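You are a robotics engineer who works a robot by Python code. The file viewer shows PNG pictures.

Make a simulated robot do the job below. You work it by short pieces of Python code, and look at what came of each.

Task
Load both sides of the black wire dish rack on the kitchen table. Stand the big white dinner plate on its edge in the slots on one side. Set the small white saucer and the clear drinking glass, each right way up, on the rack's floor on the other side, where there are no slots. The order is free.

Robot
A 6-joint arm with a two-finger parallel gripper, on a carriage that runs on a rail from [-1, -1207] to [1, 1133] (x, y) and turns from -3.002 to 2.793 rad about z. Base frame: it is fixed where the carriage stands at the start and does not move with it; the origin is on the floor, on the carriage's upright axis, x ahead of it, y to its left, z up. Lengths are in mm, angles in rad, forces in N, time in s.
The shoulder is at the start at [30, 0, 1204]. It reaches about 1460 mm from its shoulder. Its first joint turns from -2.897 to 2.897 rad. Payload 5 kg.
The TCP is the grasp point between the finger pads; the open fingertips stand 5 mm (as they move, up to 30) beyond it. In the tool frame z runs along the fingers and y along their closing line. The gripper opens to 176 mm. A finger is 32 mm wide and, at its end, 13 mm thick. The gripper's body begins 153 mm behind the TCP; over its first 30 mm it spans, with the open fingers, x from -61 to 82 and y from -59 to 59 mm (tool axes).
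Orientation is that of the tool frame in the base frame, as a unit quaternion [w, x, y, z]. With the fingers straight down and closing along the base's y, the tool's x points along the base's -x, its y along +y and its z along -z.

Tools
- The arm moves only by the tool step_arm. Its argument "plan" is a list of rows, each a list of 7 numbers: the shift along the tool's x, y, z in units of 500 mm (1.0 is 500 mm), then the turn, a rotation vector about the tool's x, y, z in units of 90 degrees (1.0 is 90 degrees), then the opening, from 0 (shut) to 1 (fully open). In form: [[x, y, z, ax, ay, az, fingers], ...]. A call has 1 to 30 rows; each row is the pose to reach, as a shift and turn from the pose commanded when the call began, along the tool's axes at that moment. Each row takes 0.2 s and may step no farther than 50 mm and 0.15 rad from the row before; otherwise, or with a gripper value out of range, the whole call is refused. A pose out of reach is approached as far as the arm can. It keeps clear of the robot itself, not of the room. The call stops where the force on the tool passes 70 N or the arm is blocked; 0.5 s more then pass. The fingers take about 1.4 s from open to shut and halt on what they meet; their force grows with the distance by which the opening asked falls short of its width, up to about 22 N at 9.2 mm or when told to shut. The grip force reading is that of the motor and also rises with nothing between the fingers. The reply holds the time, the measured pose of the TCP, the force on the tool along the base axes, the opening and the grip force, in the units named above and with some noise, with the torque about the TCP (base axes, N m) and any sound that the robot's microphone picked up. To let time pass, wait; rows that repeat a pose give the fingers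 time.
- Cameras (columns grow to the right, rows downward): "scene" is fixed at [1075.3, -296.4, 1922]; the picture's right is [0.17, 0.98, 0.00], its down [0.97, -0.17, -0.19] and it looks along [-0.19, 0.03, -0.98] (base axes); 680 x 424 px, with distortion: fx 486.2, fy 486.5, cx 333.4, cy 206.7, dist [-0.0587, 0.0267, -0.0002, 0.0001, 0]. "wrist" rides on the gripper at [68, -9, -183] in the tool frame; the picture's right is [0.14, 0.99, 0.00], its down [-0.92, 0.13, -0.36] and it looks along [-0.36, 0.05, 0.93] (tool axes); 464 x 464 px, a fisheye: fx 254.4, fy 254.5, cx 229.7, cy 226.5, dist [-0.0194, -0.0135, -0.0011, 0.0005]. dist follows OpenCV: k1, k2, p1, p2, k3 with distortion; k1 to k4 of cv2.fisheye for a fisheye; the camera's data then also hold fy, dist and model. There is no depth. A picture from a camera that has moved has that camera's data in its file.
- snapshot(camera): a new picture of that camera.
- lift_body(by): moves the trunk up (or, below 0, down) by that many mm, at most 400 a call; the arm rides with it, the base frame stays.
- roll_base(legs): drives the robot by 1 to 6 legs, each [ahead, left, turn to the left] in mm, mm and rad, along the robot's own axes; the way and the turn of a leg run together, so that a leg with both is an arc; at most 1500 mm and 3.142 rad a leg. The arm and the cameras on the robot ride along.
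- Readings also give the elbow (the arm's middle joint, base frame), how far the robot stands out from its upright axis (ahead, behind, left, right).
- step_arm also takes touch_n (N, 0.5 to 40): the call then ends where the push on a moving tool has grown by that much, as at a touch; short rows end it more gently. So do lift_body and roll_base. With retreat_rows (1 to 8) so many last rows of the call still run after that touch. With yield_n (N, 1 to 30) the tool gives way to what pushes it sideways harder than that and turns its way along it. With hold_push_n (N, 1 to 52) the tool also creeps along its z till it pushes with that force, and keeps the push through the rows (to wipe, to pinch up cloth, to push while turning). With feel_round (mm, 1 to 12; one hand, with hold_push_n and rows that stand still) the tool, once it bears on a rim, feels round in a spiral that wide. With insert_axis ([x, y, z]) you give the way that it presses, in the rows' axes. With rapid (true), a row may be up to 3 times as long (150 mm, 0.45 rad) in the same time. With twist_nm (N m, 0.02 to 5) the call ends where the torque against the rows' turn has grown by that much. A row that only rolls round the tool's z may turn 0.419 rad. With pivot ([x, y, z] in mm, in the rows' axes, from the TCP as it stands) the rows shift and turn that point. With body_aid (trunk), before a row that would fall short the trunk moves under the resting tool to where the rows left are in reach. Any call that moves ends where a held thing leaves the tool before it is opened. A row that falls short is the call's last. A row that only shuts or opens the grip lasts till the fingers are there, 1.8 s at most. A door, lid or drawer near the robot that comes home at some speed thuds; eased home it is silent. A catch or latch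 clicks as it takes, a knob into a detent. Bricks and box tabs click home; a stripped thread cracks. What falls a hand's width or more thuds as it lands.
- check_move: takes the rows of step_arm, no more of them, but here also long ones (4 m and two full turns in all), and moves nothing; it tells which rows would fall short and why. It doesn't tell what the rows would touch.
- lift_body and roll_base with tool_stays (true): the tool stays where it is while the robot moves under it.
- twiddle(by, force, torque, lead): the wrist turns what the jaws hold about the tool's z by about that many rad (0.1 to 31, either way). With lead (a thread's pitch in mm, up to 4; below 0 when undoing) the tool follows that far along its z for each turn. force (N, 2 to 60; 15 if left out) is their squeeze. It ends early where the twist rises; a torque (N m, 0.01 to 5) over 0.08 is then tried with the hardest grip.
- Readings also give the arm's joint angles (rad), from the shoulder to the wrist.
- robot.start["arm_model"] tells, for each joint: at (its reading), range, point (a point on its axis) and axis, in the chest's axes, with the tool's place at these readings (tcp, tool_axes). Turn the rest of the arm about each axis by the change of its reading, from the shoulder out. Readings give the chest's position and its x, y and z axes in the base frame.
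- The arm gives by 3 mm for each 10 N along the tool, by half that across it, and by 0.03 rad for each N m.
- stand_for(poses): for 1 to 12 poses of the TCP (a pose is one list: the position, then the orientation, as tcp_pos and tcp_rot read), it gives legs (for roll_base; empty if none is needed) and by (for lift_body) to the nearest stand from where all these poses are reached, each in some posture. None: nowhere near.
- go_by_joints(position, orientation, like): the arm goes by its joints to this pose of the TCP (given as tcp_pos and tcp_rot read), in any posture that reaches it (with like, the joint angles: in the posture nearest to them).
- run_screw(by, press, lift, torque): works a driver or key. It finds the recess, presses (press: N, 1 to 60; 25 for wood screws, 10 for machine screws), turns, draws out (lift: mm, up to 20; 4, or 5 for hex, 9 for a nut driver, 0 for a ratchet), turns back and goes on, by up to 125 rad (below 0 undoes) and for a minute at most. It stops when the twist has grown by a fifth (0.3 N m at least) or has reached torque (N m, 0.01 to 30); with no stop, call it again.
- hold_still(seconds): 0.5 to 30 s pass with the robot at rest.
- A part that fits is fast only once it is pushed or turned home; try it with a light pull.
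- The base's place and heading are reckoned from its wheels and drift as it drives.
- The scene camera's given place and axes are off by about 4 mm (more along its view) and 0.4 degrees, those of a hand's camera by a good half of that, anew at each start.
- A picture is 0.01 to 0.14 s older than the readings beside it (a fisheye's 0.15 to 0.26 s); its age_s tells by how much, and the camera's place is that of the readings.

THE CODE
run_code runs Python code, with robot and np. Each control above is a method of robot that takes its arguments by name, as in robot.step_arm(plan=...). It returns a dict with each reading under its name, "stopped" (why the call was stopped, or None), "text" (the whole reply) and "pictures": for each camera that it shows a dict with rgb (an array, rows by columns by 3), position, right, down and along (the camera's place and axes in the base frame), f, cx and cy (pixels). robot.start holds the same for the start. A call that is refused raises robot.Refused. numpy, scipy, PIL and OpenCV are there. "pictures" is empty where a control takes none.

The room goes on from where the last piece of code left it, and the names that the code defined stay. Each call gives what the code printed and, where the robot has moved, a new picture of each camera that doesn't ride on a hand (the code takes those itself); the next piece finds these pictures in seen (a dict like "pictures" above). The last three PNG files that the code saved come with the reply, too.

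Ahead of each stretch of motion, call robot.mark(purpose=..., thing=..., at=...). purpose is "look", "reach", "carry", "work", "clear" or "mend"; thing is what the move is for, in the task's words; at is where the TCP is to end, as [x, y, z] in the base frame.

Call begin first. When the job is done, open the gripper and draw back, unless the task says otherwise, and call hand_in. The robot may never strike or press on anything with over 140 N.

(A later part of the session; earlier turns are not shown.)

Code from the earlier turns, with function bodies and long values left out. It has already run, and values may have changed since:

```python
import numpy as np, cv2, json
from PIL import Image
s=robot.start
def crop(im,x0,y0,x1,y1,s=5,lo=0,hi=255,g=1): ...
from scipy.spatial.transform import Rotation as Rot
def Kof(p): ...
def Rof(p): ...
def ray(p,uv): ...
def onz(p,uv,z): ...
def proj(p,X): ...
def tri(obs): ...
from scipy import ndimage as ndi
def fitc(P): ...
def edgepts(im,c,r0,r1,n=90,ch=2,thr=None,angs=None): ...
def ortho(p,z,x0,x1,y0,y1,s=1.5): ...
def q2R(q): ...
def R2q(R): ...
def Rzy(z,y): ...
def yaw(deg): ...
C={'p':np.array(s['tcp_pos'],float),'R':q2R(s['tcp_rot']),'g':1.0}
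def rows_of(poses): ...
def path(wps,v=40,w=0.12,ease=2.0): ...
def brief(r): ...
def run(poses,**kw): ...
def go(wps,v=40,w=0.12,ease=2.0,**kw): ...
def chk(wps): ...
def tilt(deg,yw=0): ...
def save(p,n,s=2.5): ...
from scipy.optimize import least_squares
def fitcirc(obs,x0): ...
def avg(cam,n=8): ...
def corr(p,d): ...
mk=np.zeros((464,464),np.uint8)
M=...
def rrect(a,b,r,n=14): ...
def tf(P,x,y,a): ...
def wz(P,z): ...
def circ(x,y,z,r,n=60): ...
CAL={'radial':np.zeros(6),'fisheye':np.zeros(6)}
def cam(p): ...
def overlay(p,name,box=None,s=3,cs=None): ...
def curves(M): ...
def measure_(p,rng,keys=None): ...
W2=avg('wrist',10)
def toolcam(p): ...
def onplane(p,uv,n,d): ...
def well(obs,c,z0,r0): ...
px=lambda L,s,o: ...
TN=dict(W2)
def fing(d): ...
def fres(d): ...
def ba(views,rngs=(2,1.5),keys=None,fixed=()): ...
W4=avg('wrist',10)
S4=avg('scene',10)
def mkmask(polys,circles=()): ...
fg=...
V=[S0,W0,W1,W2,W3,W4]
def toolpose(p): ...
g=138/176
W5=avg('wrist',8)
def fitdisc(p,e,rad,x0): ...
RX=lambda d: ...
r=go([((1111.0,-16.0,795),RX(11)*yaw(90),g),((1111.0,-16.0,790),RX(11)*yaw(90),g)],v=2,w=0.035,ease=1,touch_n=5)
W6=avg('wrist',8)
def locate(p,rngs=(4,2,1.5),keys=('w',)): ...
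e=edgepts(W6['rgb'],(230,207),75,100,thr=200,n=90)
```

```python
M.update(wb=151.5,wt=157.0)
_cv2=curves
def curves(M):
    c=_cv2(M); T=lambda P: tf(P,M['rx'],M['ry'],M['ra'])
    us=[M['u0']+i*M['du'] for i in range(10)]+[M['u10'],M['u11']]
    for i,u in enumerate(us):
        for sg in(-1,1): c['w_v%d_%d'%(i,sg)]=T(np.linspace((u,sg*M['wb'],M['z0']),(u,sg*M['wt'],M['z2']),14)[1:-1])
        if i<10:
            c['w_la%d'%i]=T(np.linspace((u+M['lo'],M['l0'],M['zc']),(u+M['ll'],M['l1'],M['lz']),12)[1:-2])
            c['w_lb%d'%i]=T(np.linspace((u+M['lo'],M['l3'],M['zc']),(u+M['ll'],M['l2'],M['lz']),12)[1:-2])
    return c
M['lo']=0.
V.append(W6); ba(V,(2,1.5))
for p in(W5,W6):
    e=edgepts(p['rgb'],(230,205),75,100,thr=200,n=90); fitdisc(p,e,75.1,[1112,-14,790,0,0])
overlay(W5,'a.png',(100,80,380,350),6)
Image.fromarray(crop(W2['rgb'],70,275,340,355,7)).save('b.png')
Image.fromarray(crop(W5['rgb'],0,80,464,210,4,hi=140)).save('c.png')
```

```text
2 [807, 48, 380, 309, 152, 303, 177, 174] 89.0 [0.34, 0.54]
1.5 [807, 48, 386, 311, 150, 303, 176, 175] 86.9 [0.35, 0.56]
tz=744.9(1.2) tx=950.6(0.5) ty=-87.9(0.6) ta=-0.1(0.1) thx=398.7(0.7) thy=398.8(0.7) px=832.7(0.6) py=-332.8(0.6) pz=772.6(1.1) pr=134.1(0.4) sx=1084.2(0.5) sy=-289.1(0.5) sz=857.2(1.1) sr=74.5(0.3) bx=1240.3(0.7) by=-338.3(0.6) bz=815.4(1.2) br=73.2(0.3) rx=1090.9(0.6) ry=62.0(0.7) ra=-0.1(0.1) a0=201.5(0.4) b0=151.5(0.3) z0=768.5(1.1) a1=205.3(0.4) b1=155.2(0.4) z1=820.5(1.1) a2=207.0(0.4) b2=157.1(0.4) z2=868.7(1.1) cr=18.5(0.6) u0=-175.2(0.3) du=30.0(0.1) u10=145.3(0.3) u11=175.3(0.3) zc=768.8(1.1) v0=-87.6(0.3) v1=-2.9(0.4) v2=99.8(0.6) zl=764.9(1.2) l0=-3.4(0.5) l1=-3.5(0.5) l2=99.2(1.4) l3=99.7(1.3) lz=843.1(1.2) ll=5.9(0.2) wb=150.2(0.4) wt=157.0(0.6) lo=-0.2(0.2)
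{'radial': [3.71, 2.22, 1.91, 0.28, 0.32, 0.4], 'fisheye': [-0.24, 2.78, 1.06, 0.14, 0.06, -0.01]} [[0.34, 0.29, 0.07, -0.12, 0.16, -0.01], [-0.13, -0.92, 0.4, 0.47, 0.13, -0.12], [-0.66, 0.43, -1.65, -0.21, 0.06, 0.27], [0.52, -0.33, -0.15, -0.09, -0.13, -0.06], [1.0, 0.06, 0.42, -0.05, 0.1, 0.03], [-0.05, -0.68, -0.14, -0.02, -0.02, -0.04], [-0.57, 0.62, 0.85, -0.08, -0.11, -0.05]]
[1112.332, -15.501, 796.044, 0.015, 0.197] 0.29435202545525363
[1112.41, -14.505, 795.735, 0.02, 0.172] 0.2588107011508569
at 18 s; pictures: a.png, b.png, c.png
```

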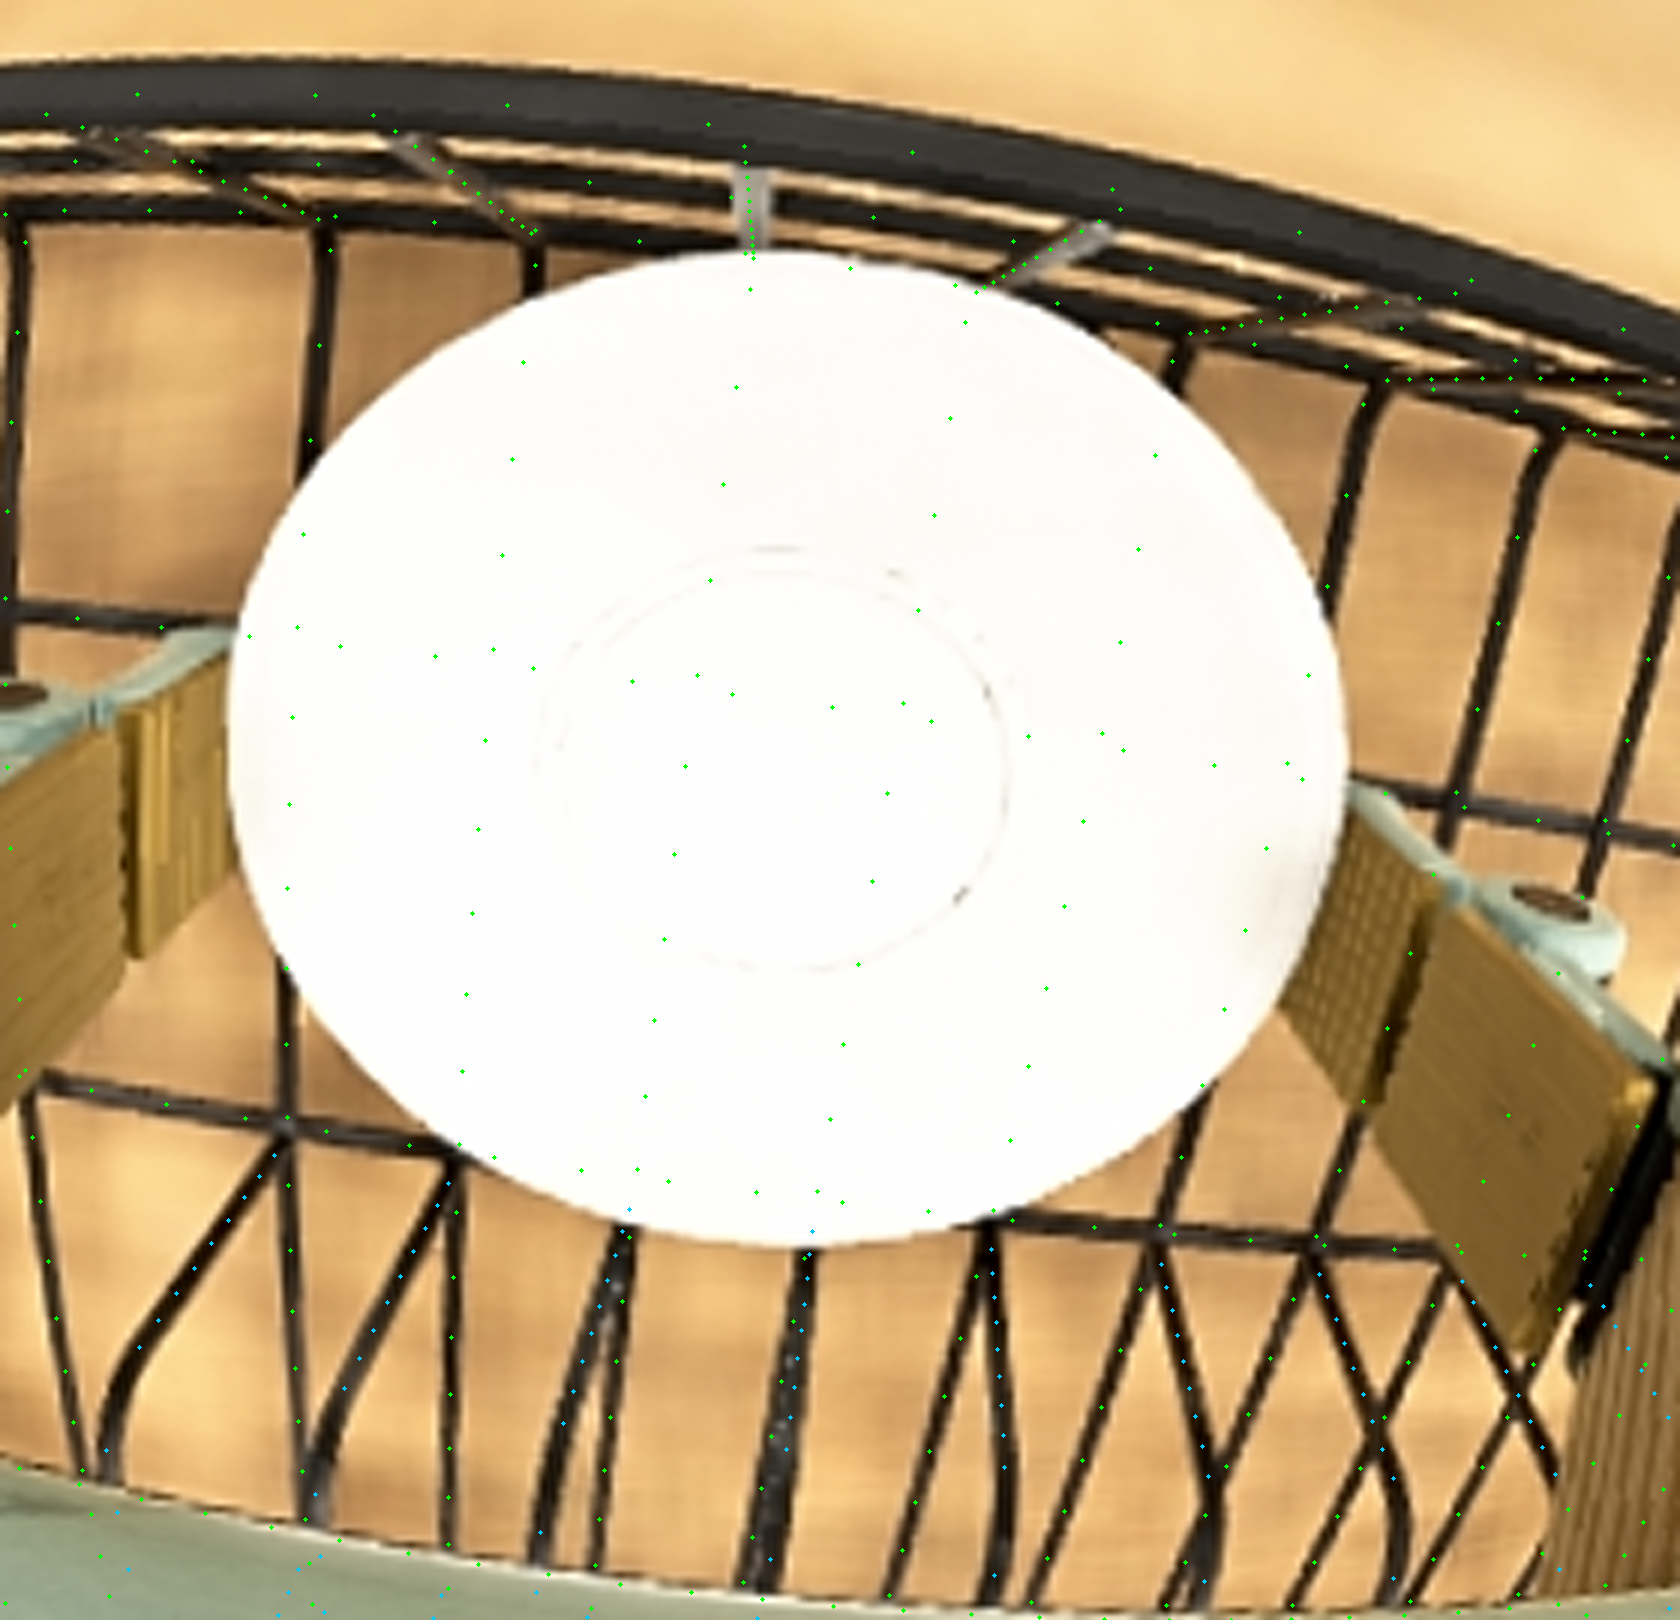

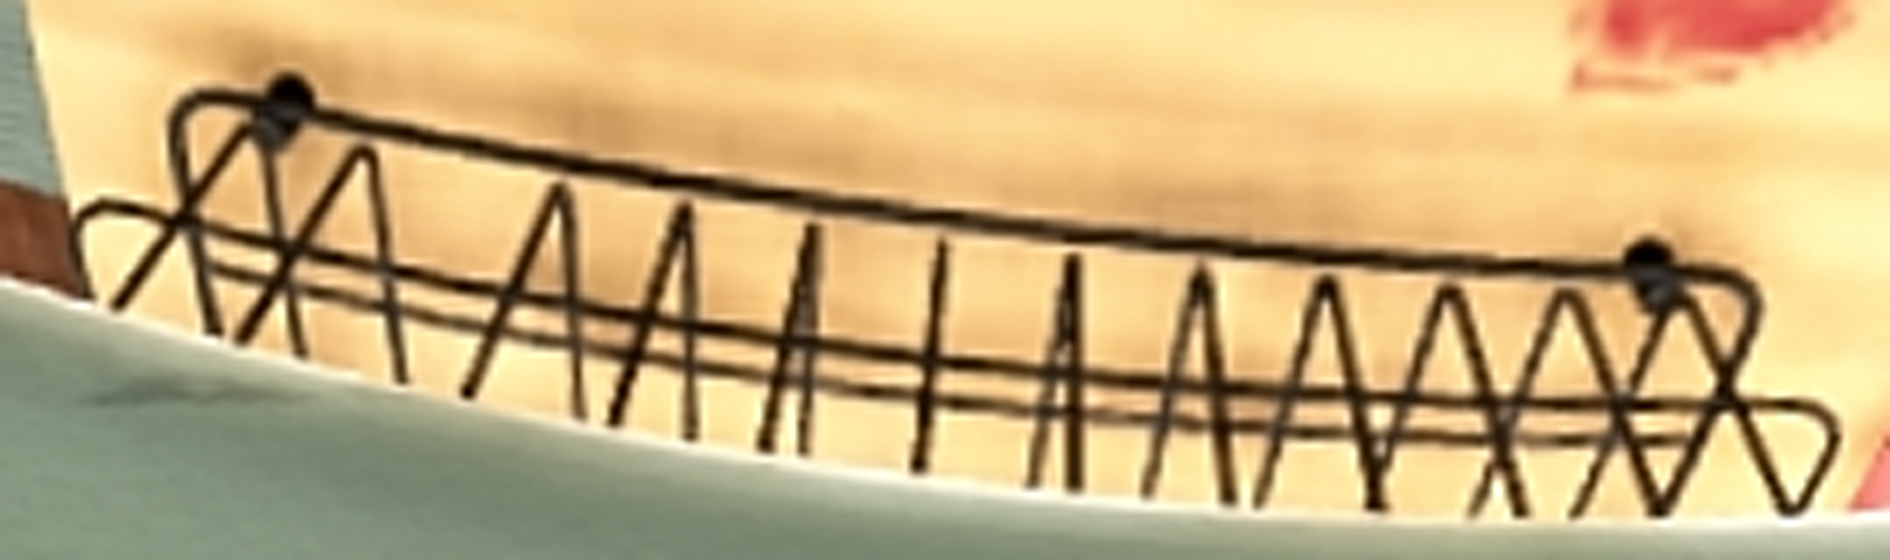

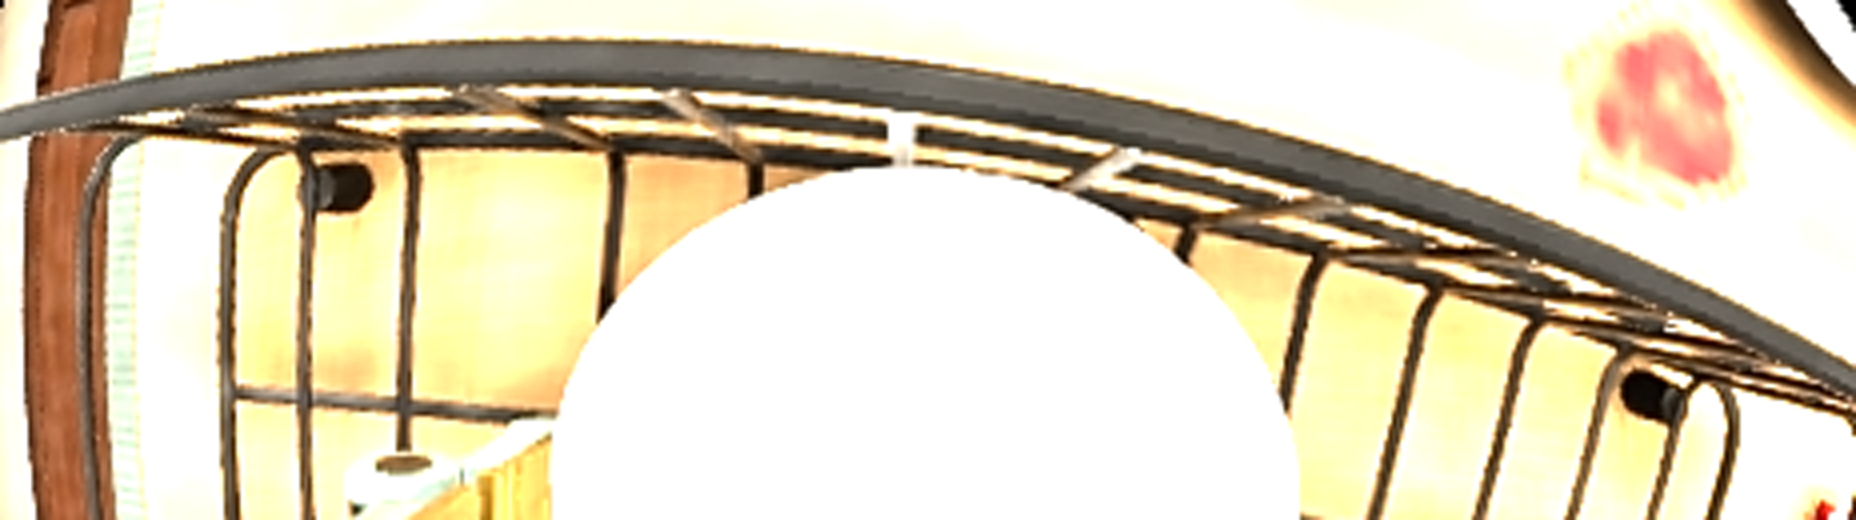

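```python
C.update(p=np.array([1111.1,-15.5,799.4]),R=RX(3)*yaw(90))
robot.mark(purpose='carry',thing='small white saucer',at=[1111,-13,793])
r=go([((1110.8,-14.2,798.5),RX(6)*yaw(90),g),((1110.8,-13.2,794),RX(12.5)*yaw(90),g),((1110.8,-13.2,791),RX(12.5)*yaw(90),g)],v=1.5,w=0.03,ease=1,touch_n=6)
W7=avg('wrist',8); W7['r']=r
W7['mask']=W4['mask']; W7['skip']=('cs','t2','cb','cp')
locate(W7)
e=edgepts(W7['rgb'],(230,207),75,100,thr=200,n=90)
fitdisc(W7,e,75.1,[1112,-14,790,0,0]); print(toolpose(W7)[0])
overlay(W7,'a.png',(0,0,464,360),3)
```

```text
{'stopped': "stopped in row 8: the force on the tool changed by as much as was asked; the commanded pose now lies on the row's line, as far along as the tool got", 'time_s': 20.3, 'tcp_pos': [1111.5, -14.2, 797.1], 'tcp_rot': [-0.076, 0.704, -0.702, -0.077], 'contact_force': [-1.9, -4.5, -1.1], 'moment': [0.01, -0.03, 0.03], 'opening': 148.4, 'grip_force': 20.2, 'joint angles': [0.079, 1.365, 0.0, 0.672, 0.239, 1.134, -1.756]}
["joints allow a turn about the tool's z of: [4.712, -1.222]", "stopped in row 8: the force on the tool changed by as much as was asked; the commanded pose now lies on the row's line, as far along as the tool got"]
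loc 184 11.7 [-0.06, -1.19, 0.97, 0.0, -0.03, -0.03]
[1112.648, -13.241, 792.228, 0.023, 0.045] 1.5553731022580017
[1112.6  -14.7  795.8]
at 20 s; pictures: scene, a.png
```

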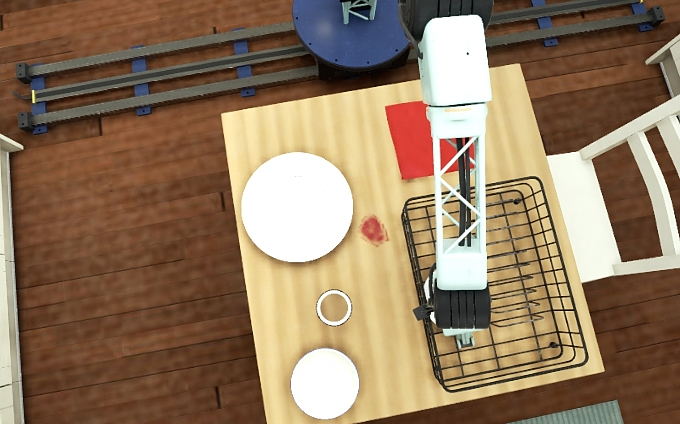

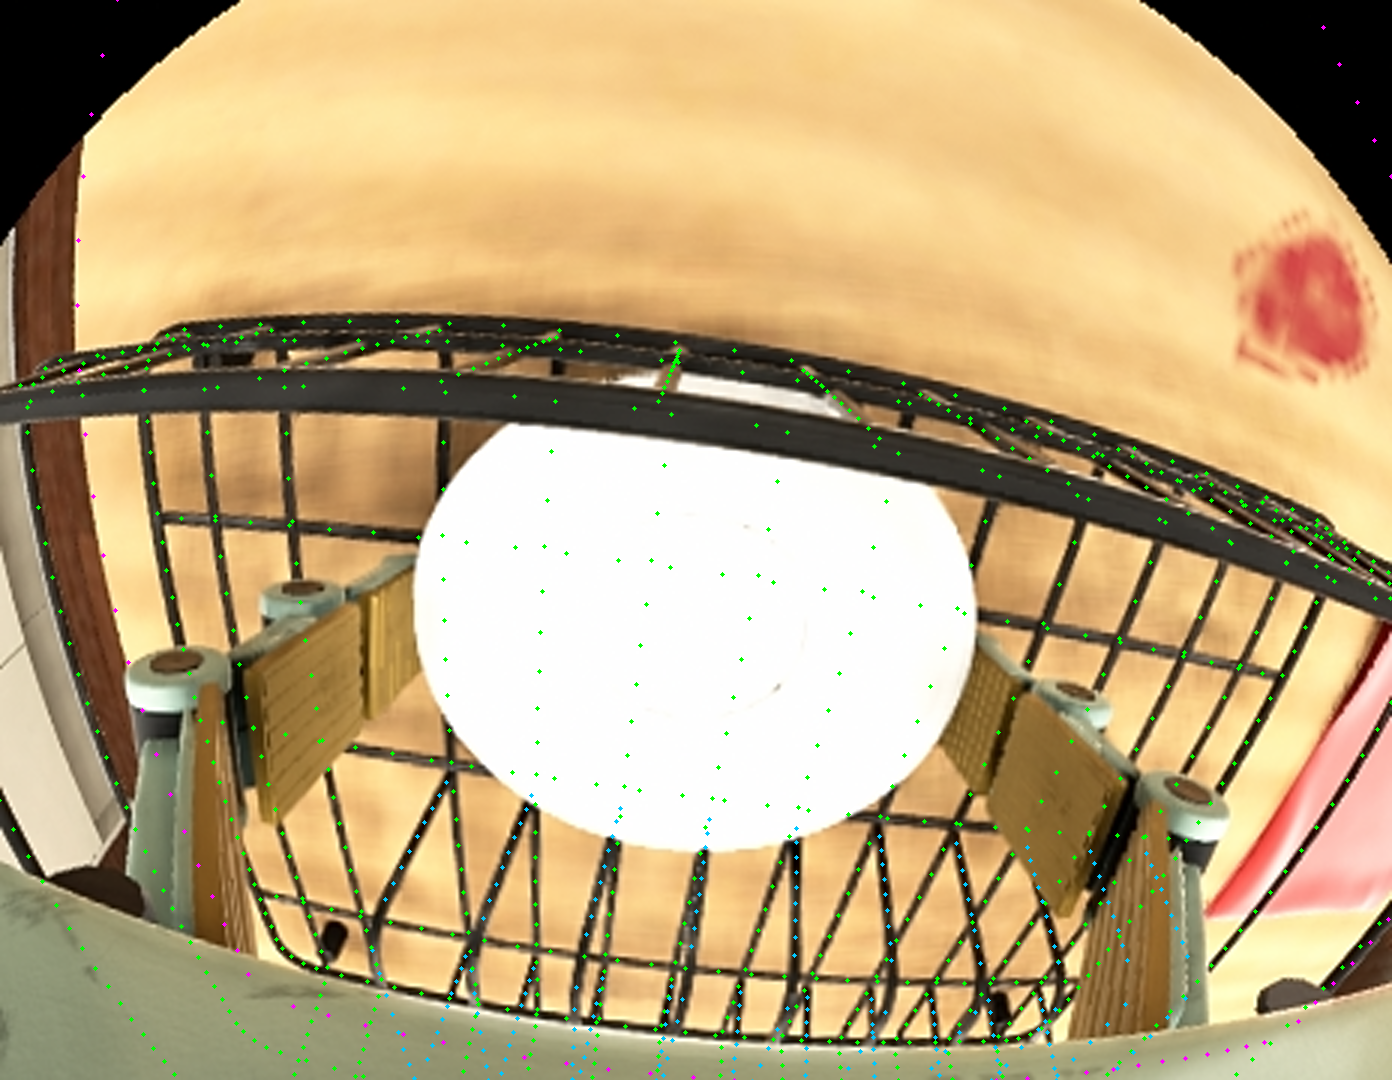

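```python
def ridge(im,c,r0,r1,n=60):
    out=[]; G=im.mean(2)
    for a in np.linspace(0,2*np.pi,n,endpoint=False):
        rs=np.arange(r0,r1,0.1); x=c[0]+rs*np.cos(a); y=c[1]+rs*np.sin(a)
        v=ndi.map_coordinates(G,[y,x],order=3); i=np.argmin(v); out.append((x[i],y[i]))
    return np.array(out)
eg=ridge(S4['rgb'],(333.7,307.3),16,20.5); gc,gr,_=fitc(onz(cam(S4),eg,840)); print(gc,gr)
C.update(p=np.array([1110.8,-13.4,795.3]),R=RX(12)*yaw(90))
robot.mark(purpose='clear',thing='small white saucer',at=[1111,-20,900])
R0=C['R']; P0=np.array([1111,-14.2,795.0])
first=[(P0,R0,150/176),(P0,R0,162/176),(P0+[0,0,1],R0,163/176)]
sv=dict(C); C.update(p=first[-1][0],g=163/176)
ps=first+path([((1111,-14.5,850),RX(4)*yaw(90),164/176),((1110,-25,905),yaw(90),164/176)],v=30,ease=1.5); C.update(sv)
r=run(ps)
W8=avg('wrist',8); W8['r']=r; W8['mask']=np.maximum(W4['mask'],mk); W8['skip']=('cs','t2','cb'); locate(W8)
c=proj(cam(W8),[1112.6,-13.3,791])[0]
e8=edgepts(W8['rgb'],c,52,72,thr=200,n=90); fitdisc(W8,e8,75.2,[1112,-14,790,0,0]); print(toolpose(W8)[0])
overlay(W8,'a.png',(0,0,464,360),3)
```

```text
[1084.4 -289.4] 39.133365922983025
{'stopped': None, 'time_s': 23.6, 'tcp_pos': [1110.7, -24.5, 907.1], 'tcp_rot': [-0.007, 0.707, -0.707, -0.004], 'contact_force': [0.8, 0.3, 0.1], 'moment': [0.0, -0.03, 0.03], 'opening': 162.8, 'grip_force': 0.1, 'joint angles': [0.028, 1.234, 0.0, 0.724, 0.016, 1.18, -1.604]}
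["joints allow a turn about the tool's z of: [4.538, -1.396]"]
loc 257 15.8 [0.77, -0.25, 2.21, -0.11, -0.07, -0.16]
[1112.371, -12.934, 792.144, 0.003, 0.089] 0.19056879243223707
[1111.4  -24.2  904.8]
at 24 s; pictures: scene, a.png
```

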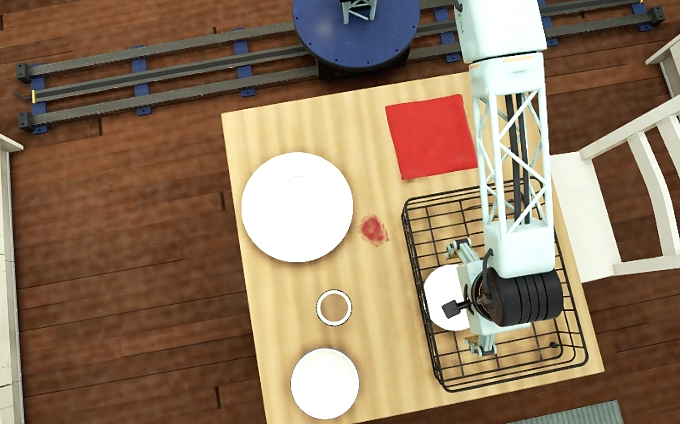

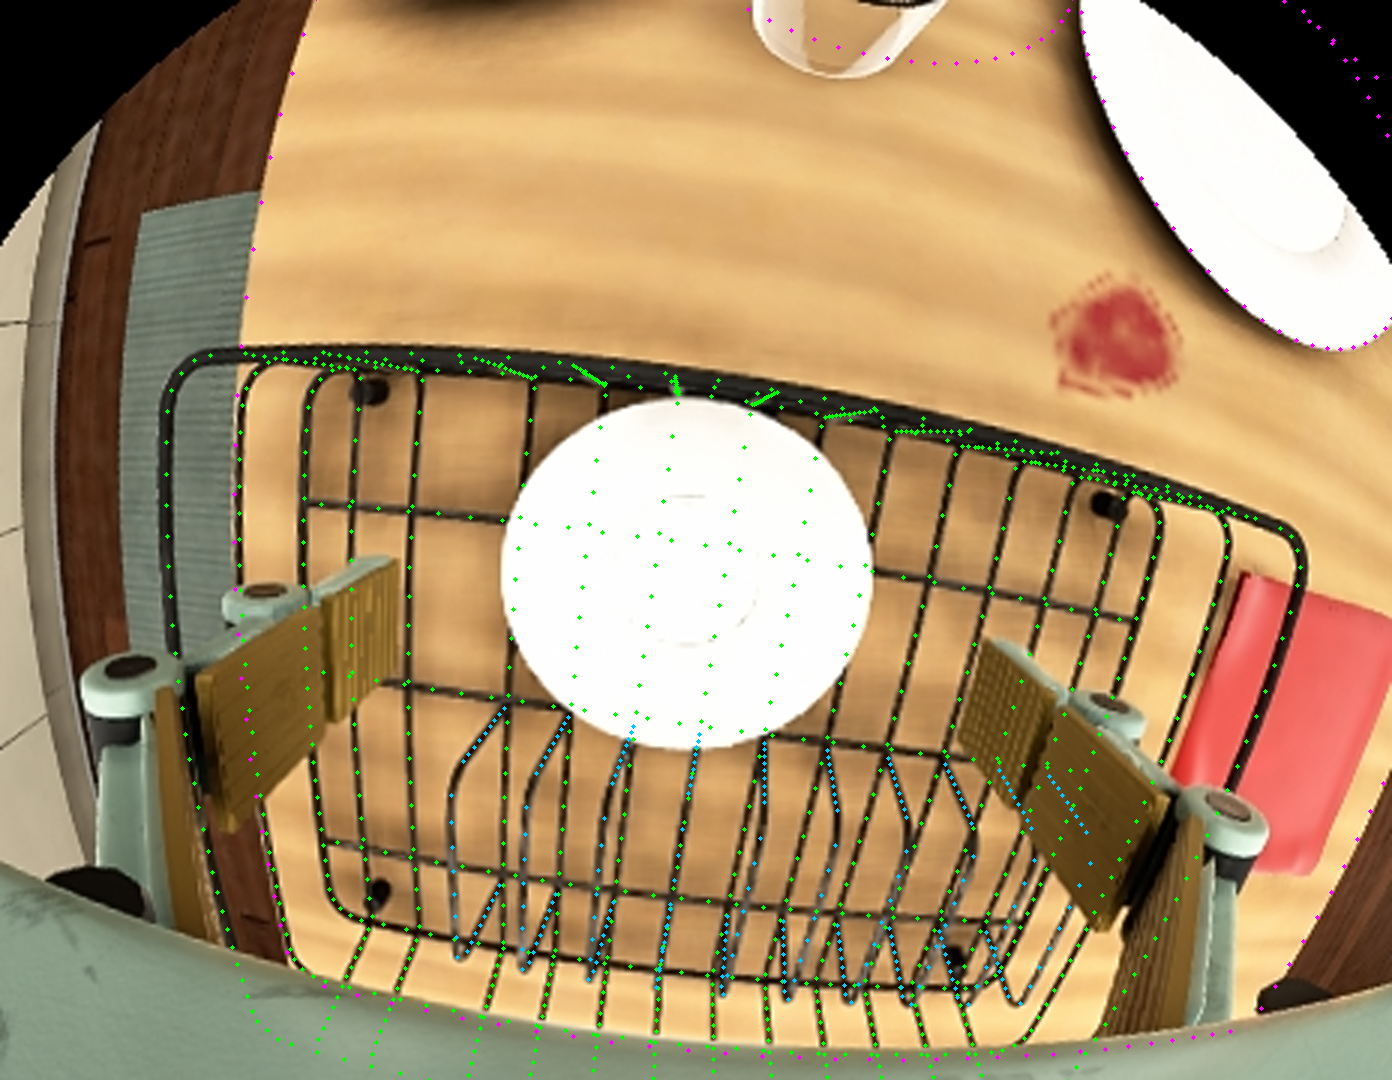

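```python
robot.mark(purpose='reach',thing='clear drinking glass',at=[1084,-289,832])
r=go([((1098,-150,925),yaw(48),135/176),((1084,-289.4,895),yaw(0),108/176)],v=40,w=0.14,ease=1.5)
W9=avg('wrist',8); W9['r']=r; S9=avg('scene',10)
overlay(W9,'a.png',(0,0,464,360),3,cs={'g':circ(1084.4,-289.4,840,40),'g2':circ(1084.4,-289.4,745,33),'p':curves(M)['cp'],'b':curves(M)['cb']})
overlay(S9,'b.png',(390,160,610,410),5,cs={'g':circ(1112.4,-13,792,74.6),'w':curves(M)['w_rim2']})
```

```text
{'stopped': None, 'time_s': 27.2, 'tcp_pos': [1085.0, -288.4, 894.0], 'tcp_rot': [-0.002, -0.001, 1.0, 0.005], 'contact_force': [0.1, -0.3, -0.6], 'moment': [0.04, 0.01, -0.02], 'opening': 107.1, 'grip_force': 0.1, 'joint angles': [0.271, 1.292, 0.0, 0.614, 0.009, 1.239, -0.274]}
["joints allow a turn about the tool's z of: [3.142, -2.618]"]
at 27 s; pictures: scene, a.png, b.png
```

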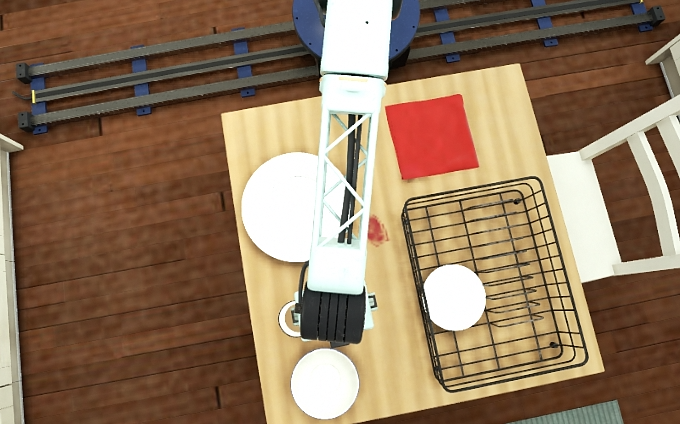

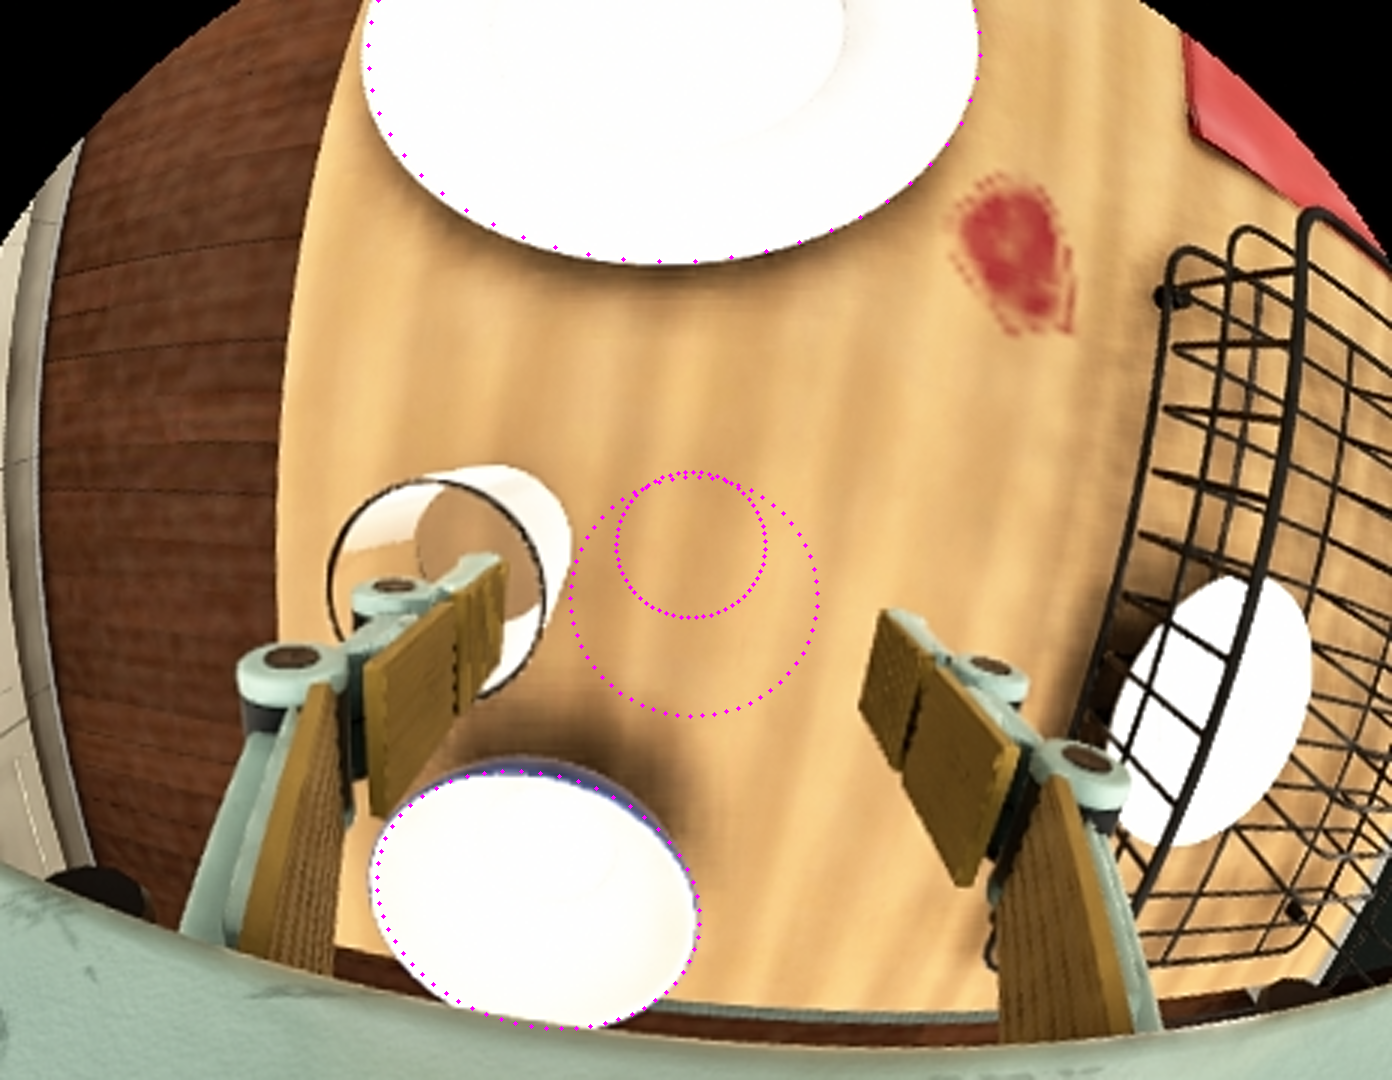

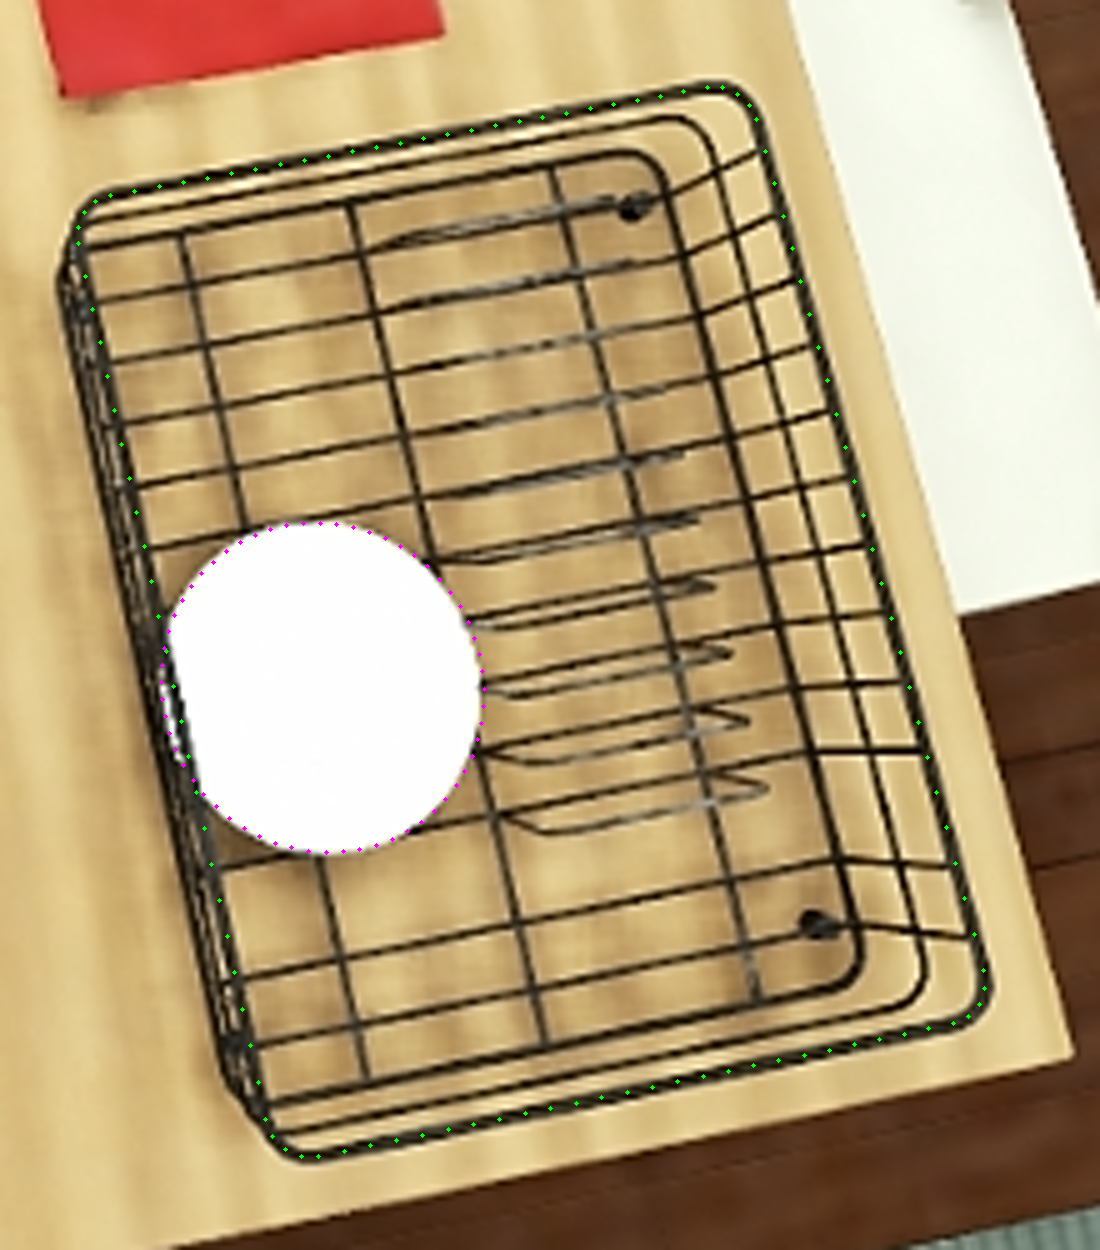

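```python
fg9=[[(170,920),(225,660),(345,565),(510,540),(515,680),(400,830),(345,960)],[(845,715),(875,595),(1040,660),(1145,765),(1175,1040),(985,1040),(945,900)]]
W9['mask']=mkmask(fg9,[((1210,710),(115,145))]); W9['skip']=('cs',); locate(W9,keys=('w','c','t'))
def ridge2(im,c,r0,r1,angs,ax=(1,1)):
    out=[]; G=im.mean(2)
    for a in np.radians(angs):
        rs=np.arange(r0,r1,0.1); x=c[0]+ax[0]*rs*np.cos(a); y=c[1]+ax[1]*rs*np.sin(a)
        v=ndi.map_coordinates(G,[y,x],order=3); i=np.argmin(v); out.append((x[i],y[i]))
    return np.array(out)
e9=ridge2(W9['rgb'],(145.5,197),32,41,np.arange(-195,55,8))
es9=ridge2(S9['rgb'],(297,319),15.5,20.5,np.arange(110,255,10))
gx,sd=fitcirc([(cam(W9),e9),(cam(S9),es9)],[1090,-375,840,39]); print(gx,sd)
Wn=avg('wrist',4); print(np.abs(ridge2(Wn['rgb'],(145.5,197),32,41,np.arange(-195,55,8))-e9).max())
G={'g':circ(*gx),'g2':circ(gx[0],gx[1],745,33)}
overlay(W9,'a.png',(90,130,220,260),8,cs=G); overlay(S9,'b.png',(260,280,340,360),10,cs=G)
```

```text
loc 283 22.0 [1.64, -1.56, 1.0, -0.03, 0.07, 0.06]
[1092.6 -374.9  837.4   38.7] 0.2021844014911545
0.08191520442892397
at 27 s; pictures: a.png, b.png
```

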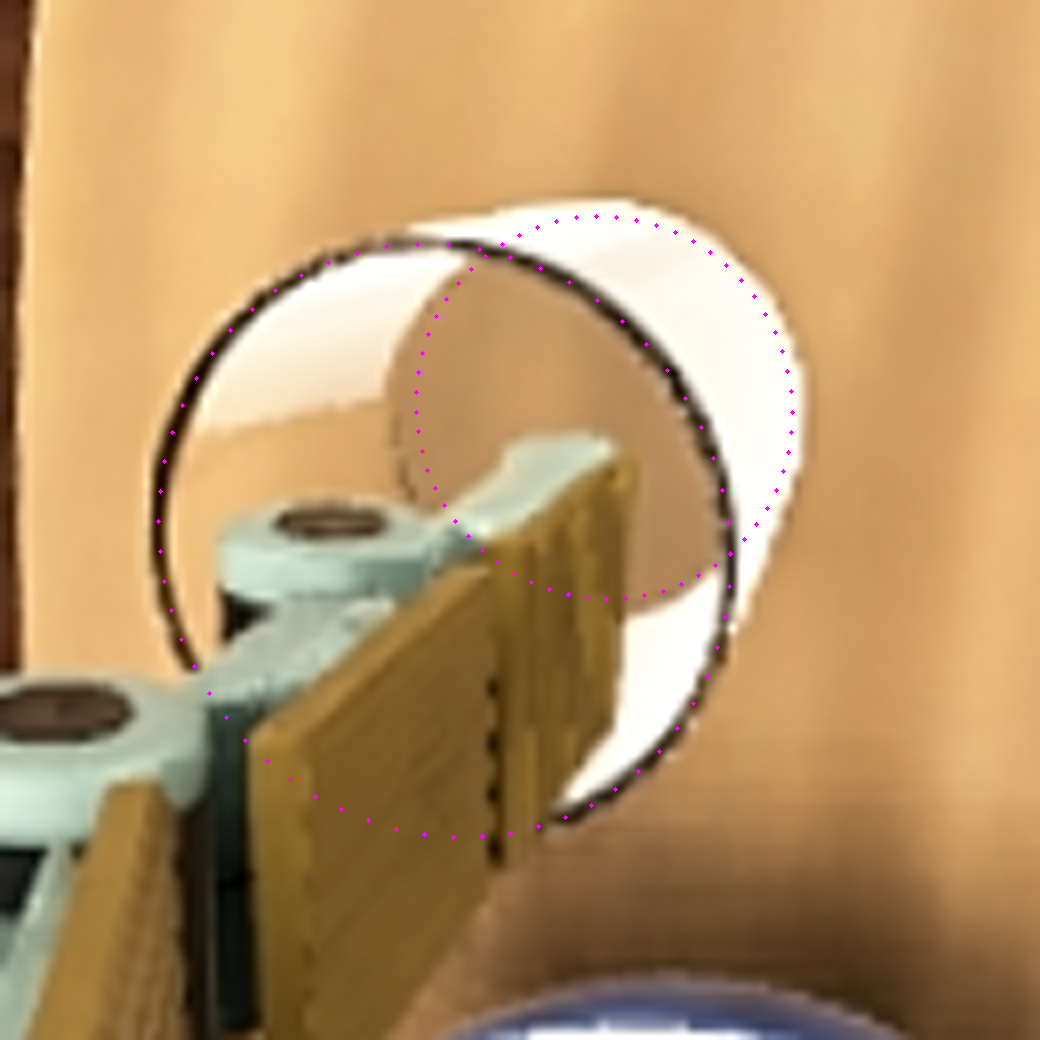

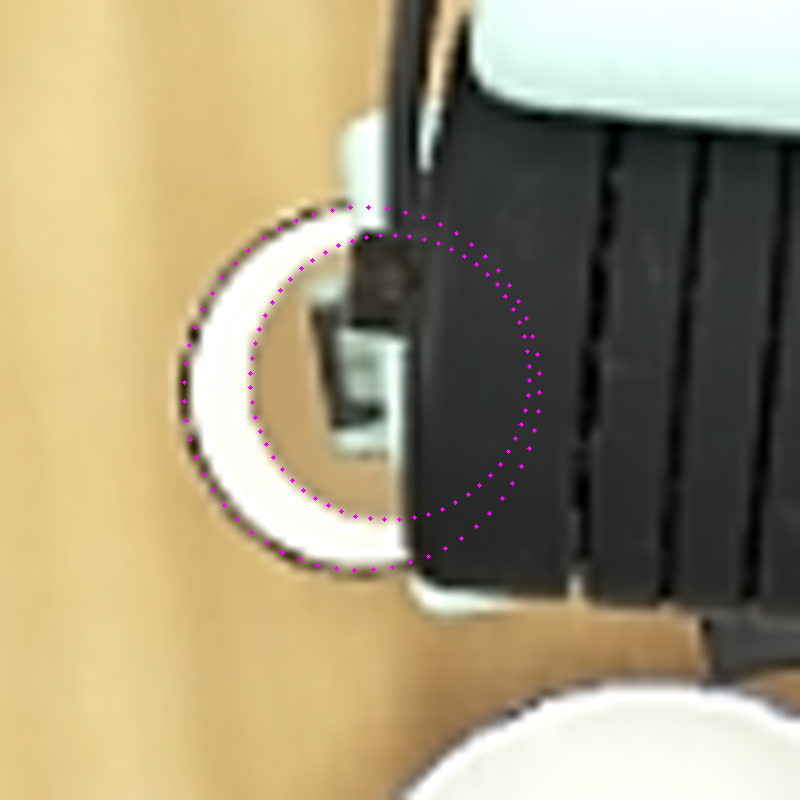

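```python
am=s['arm_model']; Q0=np.array(am['at']); PT=np.array(am['point']); AX=np.array(am['axis']); RG=np.array(am['range'])
def fk(q,chest=(0,0,1204)):
    R=np.eye(3); t=np.zeros(3); pts=[]
    for i in range(7):
        pts.append(R@PT[i]+t+chest)
        if i==2: continue
        Ri=Rot.from_rotvec(AX[i]/np.linalg.norm(AX[i])*(q[i]-Q0[i])).as_matrix(); ti=PT[i]-Ri@PT[i]
        t=R@ti+t; R=R@Ri
    return R@np.array(am['tcp'])+t+chest,Rot.from_matrix(R@np.array(am['tool_axes']).T),np.array(pts)
def ik(p,R,q0,chest=(0,0,1204)):
    def f(q):
        a,b,_=fk(q,chest); return np.r_[a-p,300*(b*R.inv()).as_rotvec(),0.05*(q-q0)]
    rr=least_squares(f,np.array(q0,float)); return rr.x,np.linalg.norm(rr.fun[:6])
qn=np.array(r['joint angles']); print(fk(qn)[0],r['chest position'],r['trunk travel left (down, up)'])
for tl in(0,6,10):
    q,e_=ik(np.array([1092.6,-375,825]),tilt(tl),qn); print(tl,np.round(q,2).tolist(),round(e_,1))
def Rplate(az,dip):
    d=np.array([np.sin(np.radians(az)),np.cos(np.radians(az)),0]); c,s_=np.cos(np.radians(dip)),np.sin(np.radians(dip))
    return Rzy(d*c-[0,0,s_],d*s_+[0,0,c]),d
for az in(0,15,30,45):
    q=qn.copy(); R,d=Rplate(az,18)
    for dip,rad,z in((70,200,900),(45,200,830),(18,180,790),(18,130,770),(60,40,930),(108,-135,1015)):
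        q,e_=ik(np.array([832.7,-332.8,z])-d*rad,Rplate(az,dip)[0],q); print(az,dip,np.round(q,2).tolist(),round(e_,1))
TC=corr(TN,CAL['fisheye'])
print(onplane(TC,px([(380,668),(385,815),(506,563)],3,(0,0)),(0,1,0),-53.6),onplane(TC,px([(1003,752),(958,884),(881,611),(860,706)],3,(0,0)),(0,1,0),53.6))
```

```text
[1085.7 -290.2  894.3] [0.3, -0.3, 1204.6] [-171.0, 179.0]
0 [0.34, 1.54, -0.0, 0.16, 0.0, 1.43, -0.34] 2.7
6 [0.35, 1.35, 0.0, 0.62, 0.04, 1.07, -0.37] 0.0
10 [0.36, 1.3, 0.0, 0.77, 0.08, 0.91, -0.4] 0.0
0 70 [0.68, 1.15, 0.0, 0.99, 0.29, 1.24, -0.8] 0.0
0 45 [0.76, 1.55, 0.0, 0.34, 0.55, 1.82, -0.79] 0.0
0 18 [0.82, 1.75, -0.0, 0.16, 0.9, 2.03, -0.69] 52.4
0 18 [0.78, 1.78, -0.0, 0.16, 0.91, 2.03, -0.69] 31.3
0 60 [0.59, 1.93, -0.0, -0.92, 0.61, 2.34, -0.2] 0.0
0 108 [0.12, 1.96, -0.0, -1.37, -0.5, 2.45, -0.52] 0.0
15 70 [0.72, 1.04, 0.0, 1.27, 0.37, 1.03, -0.68] 0.0
15 45 [0.83, 1.29, 0.0, 0.99, 0.65, 1.39, -0.87] 0.0
15 18 [0.88, 1.62, 0.0, 0.58, 0.94, 1.84, -0.81] 0.0
15 18 [0.84, 1.58, 0.0, 0.73, 0.94, 1.75, -0.89] 0.0
15 60 [0.62, 0.98, 0.0, 1.41, 0.58, 1.03, -0.73] 0.0
15 108 [0.12, 0.8, 0.0, 1.53, -0.4, 0.9, 0.41] 0.0
30 70 [0.75, 0.94, 0.0, 1.51, 0.47, 0.82, -0.58] 0.0
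30 45 [0.88, 1.16, -0.0, 1.37, 0.83, 1.12, -0.93] 0.0
30 18 [0.94, 1.41, -0.0, 1.15, 1.05, 1.52, -1.05] 0.0
30 18 [0.89, 1.42, -0.0, 1.2, 1.1, 1.48, -1.08] 0.0
30 60 [0.63, 0.92, -0.0, 1.57, 0.72, 0.86, -0.64] 0.0
30 108 [0.14, 0.88, -0.0, 1.34, -0.33, 1.06, 0.57] 0.0
45 70 [0.76, 0.86, -0.0, 1.74, 0.62, 0.63, -0.5] 0.0
45 45 [0.91, 1.06, -0.0, 1.69, 1.1, 0.9, -1.07] 0.0
45 18 [0.99, 1.31, -0.0, 1.54, 1.29, 1.33, -1.27] 0.0
45 18 [0.93, 1.33, -0.0, 1.54, 1.35, 1.31, -1.29] 0.0
45 60 [0.63, 0.86, -0.0, 1.71, 0.89, 0.69, -0.59] 0.0
45 108 [0.17, 0.96, -0.0, 1.15, -0.27, 1.22, 0.74] 0.0
[[ 17.6 -53.6 -72.9]
 [-10.6 -53.6 -73.1]
 [ 14.1 -53.6  21.4]] [[ 15.9  53.6 -70.5]
 [-12.4  53.6 -70.9]
 [ 14.6  53.6  23.2]
 [-15.   53.6  22.6]]
at 27 s; pictures: none, as the robot has not moved
```

```python
robot.mark(purpose='reach',thing='clear drinking glass',at=[1093,-375,832])
RG_=tilt(8)
r=go([((1085,-360,885),tilt(7),108/176),((1086.5,-375,872),RG_,108/176)],v=30,ease=1.5)
W10=avg('wrist',6); W10['r']=r; W10['mask']=W9['mask']; W10['skip']=('cs',); locate(W10,keys=('w_rim','c','t'))
uv=proj(cam(W10),circ(*gx)); c=uv.mean(0); rad=np.linalg.norm(uv-c,axis=1).mean()
e10=ridge2(W10['rgb'],c,rad-5,rad+5,np.arange(0,360,8)); gc,gr,gs=fitc(onz(cam(W10),e10,gx[2])); print(gc,gr,gs,toolpose(W10)[0])
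if gs<1 and np.linalg.norm(gc-gx[:2])<3:
    off=toolpose(W10)[0]-C['p']; P=np.array([gc[0]+0.7-off[0],gc[1]-off[1],832.]); print(P)
    r=run(path([(P,RG_,96/176)],v=18,ease=1.5)+[(P,RG_,o/176) for o in(86,78,69,69)])
W11=avg('wrist',6); W11['r']=r
overlay(W11,'a.png',(0,0,464,360),3,cs=G)
```

```text
{'stopped': None, 'time_s': 28.6, 'tcp_pos': [1087.9, -374.4, 868.7], 'tcp_rot': [0.067, -0.002, 0.998, 0.008], 'contact_force': [0.2, 0.0, 0.0], 'moment': [-0.02, 0.03, 0.01], 'opening': 107.1, 'grip_force': 0.1, 'joint angles': [0.36, 1.276, 0.0, 0.716, 0.072, 1.031, -0.398]}
["joints allow a turn about the tool's z of: [3.316, -2.618]"]
loc 142 20.8 [1.02, -0.45, 0.47, 0.14, 0.32, 0.04]
[1094.6 -374.3] 39.140039444140335 1.4485470597901409 [1087.9 -374.5  868.2]
at 29 s; pictures: scene, a.png
```

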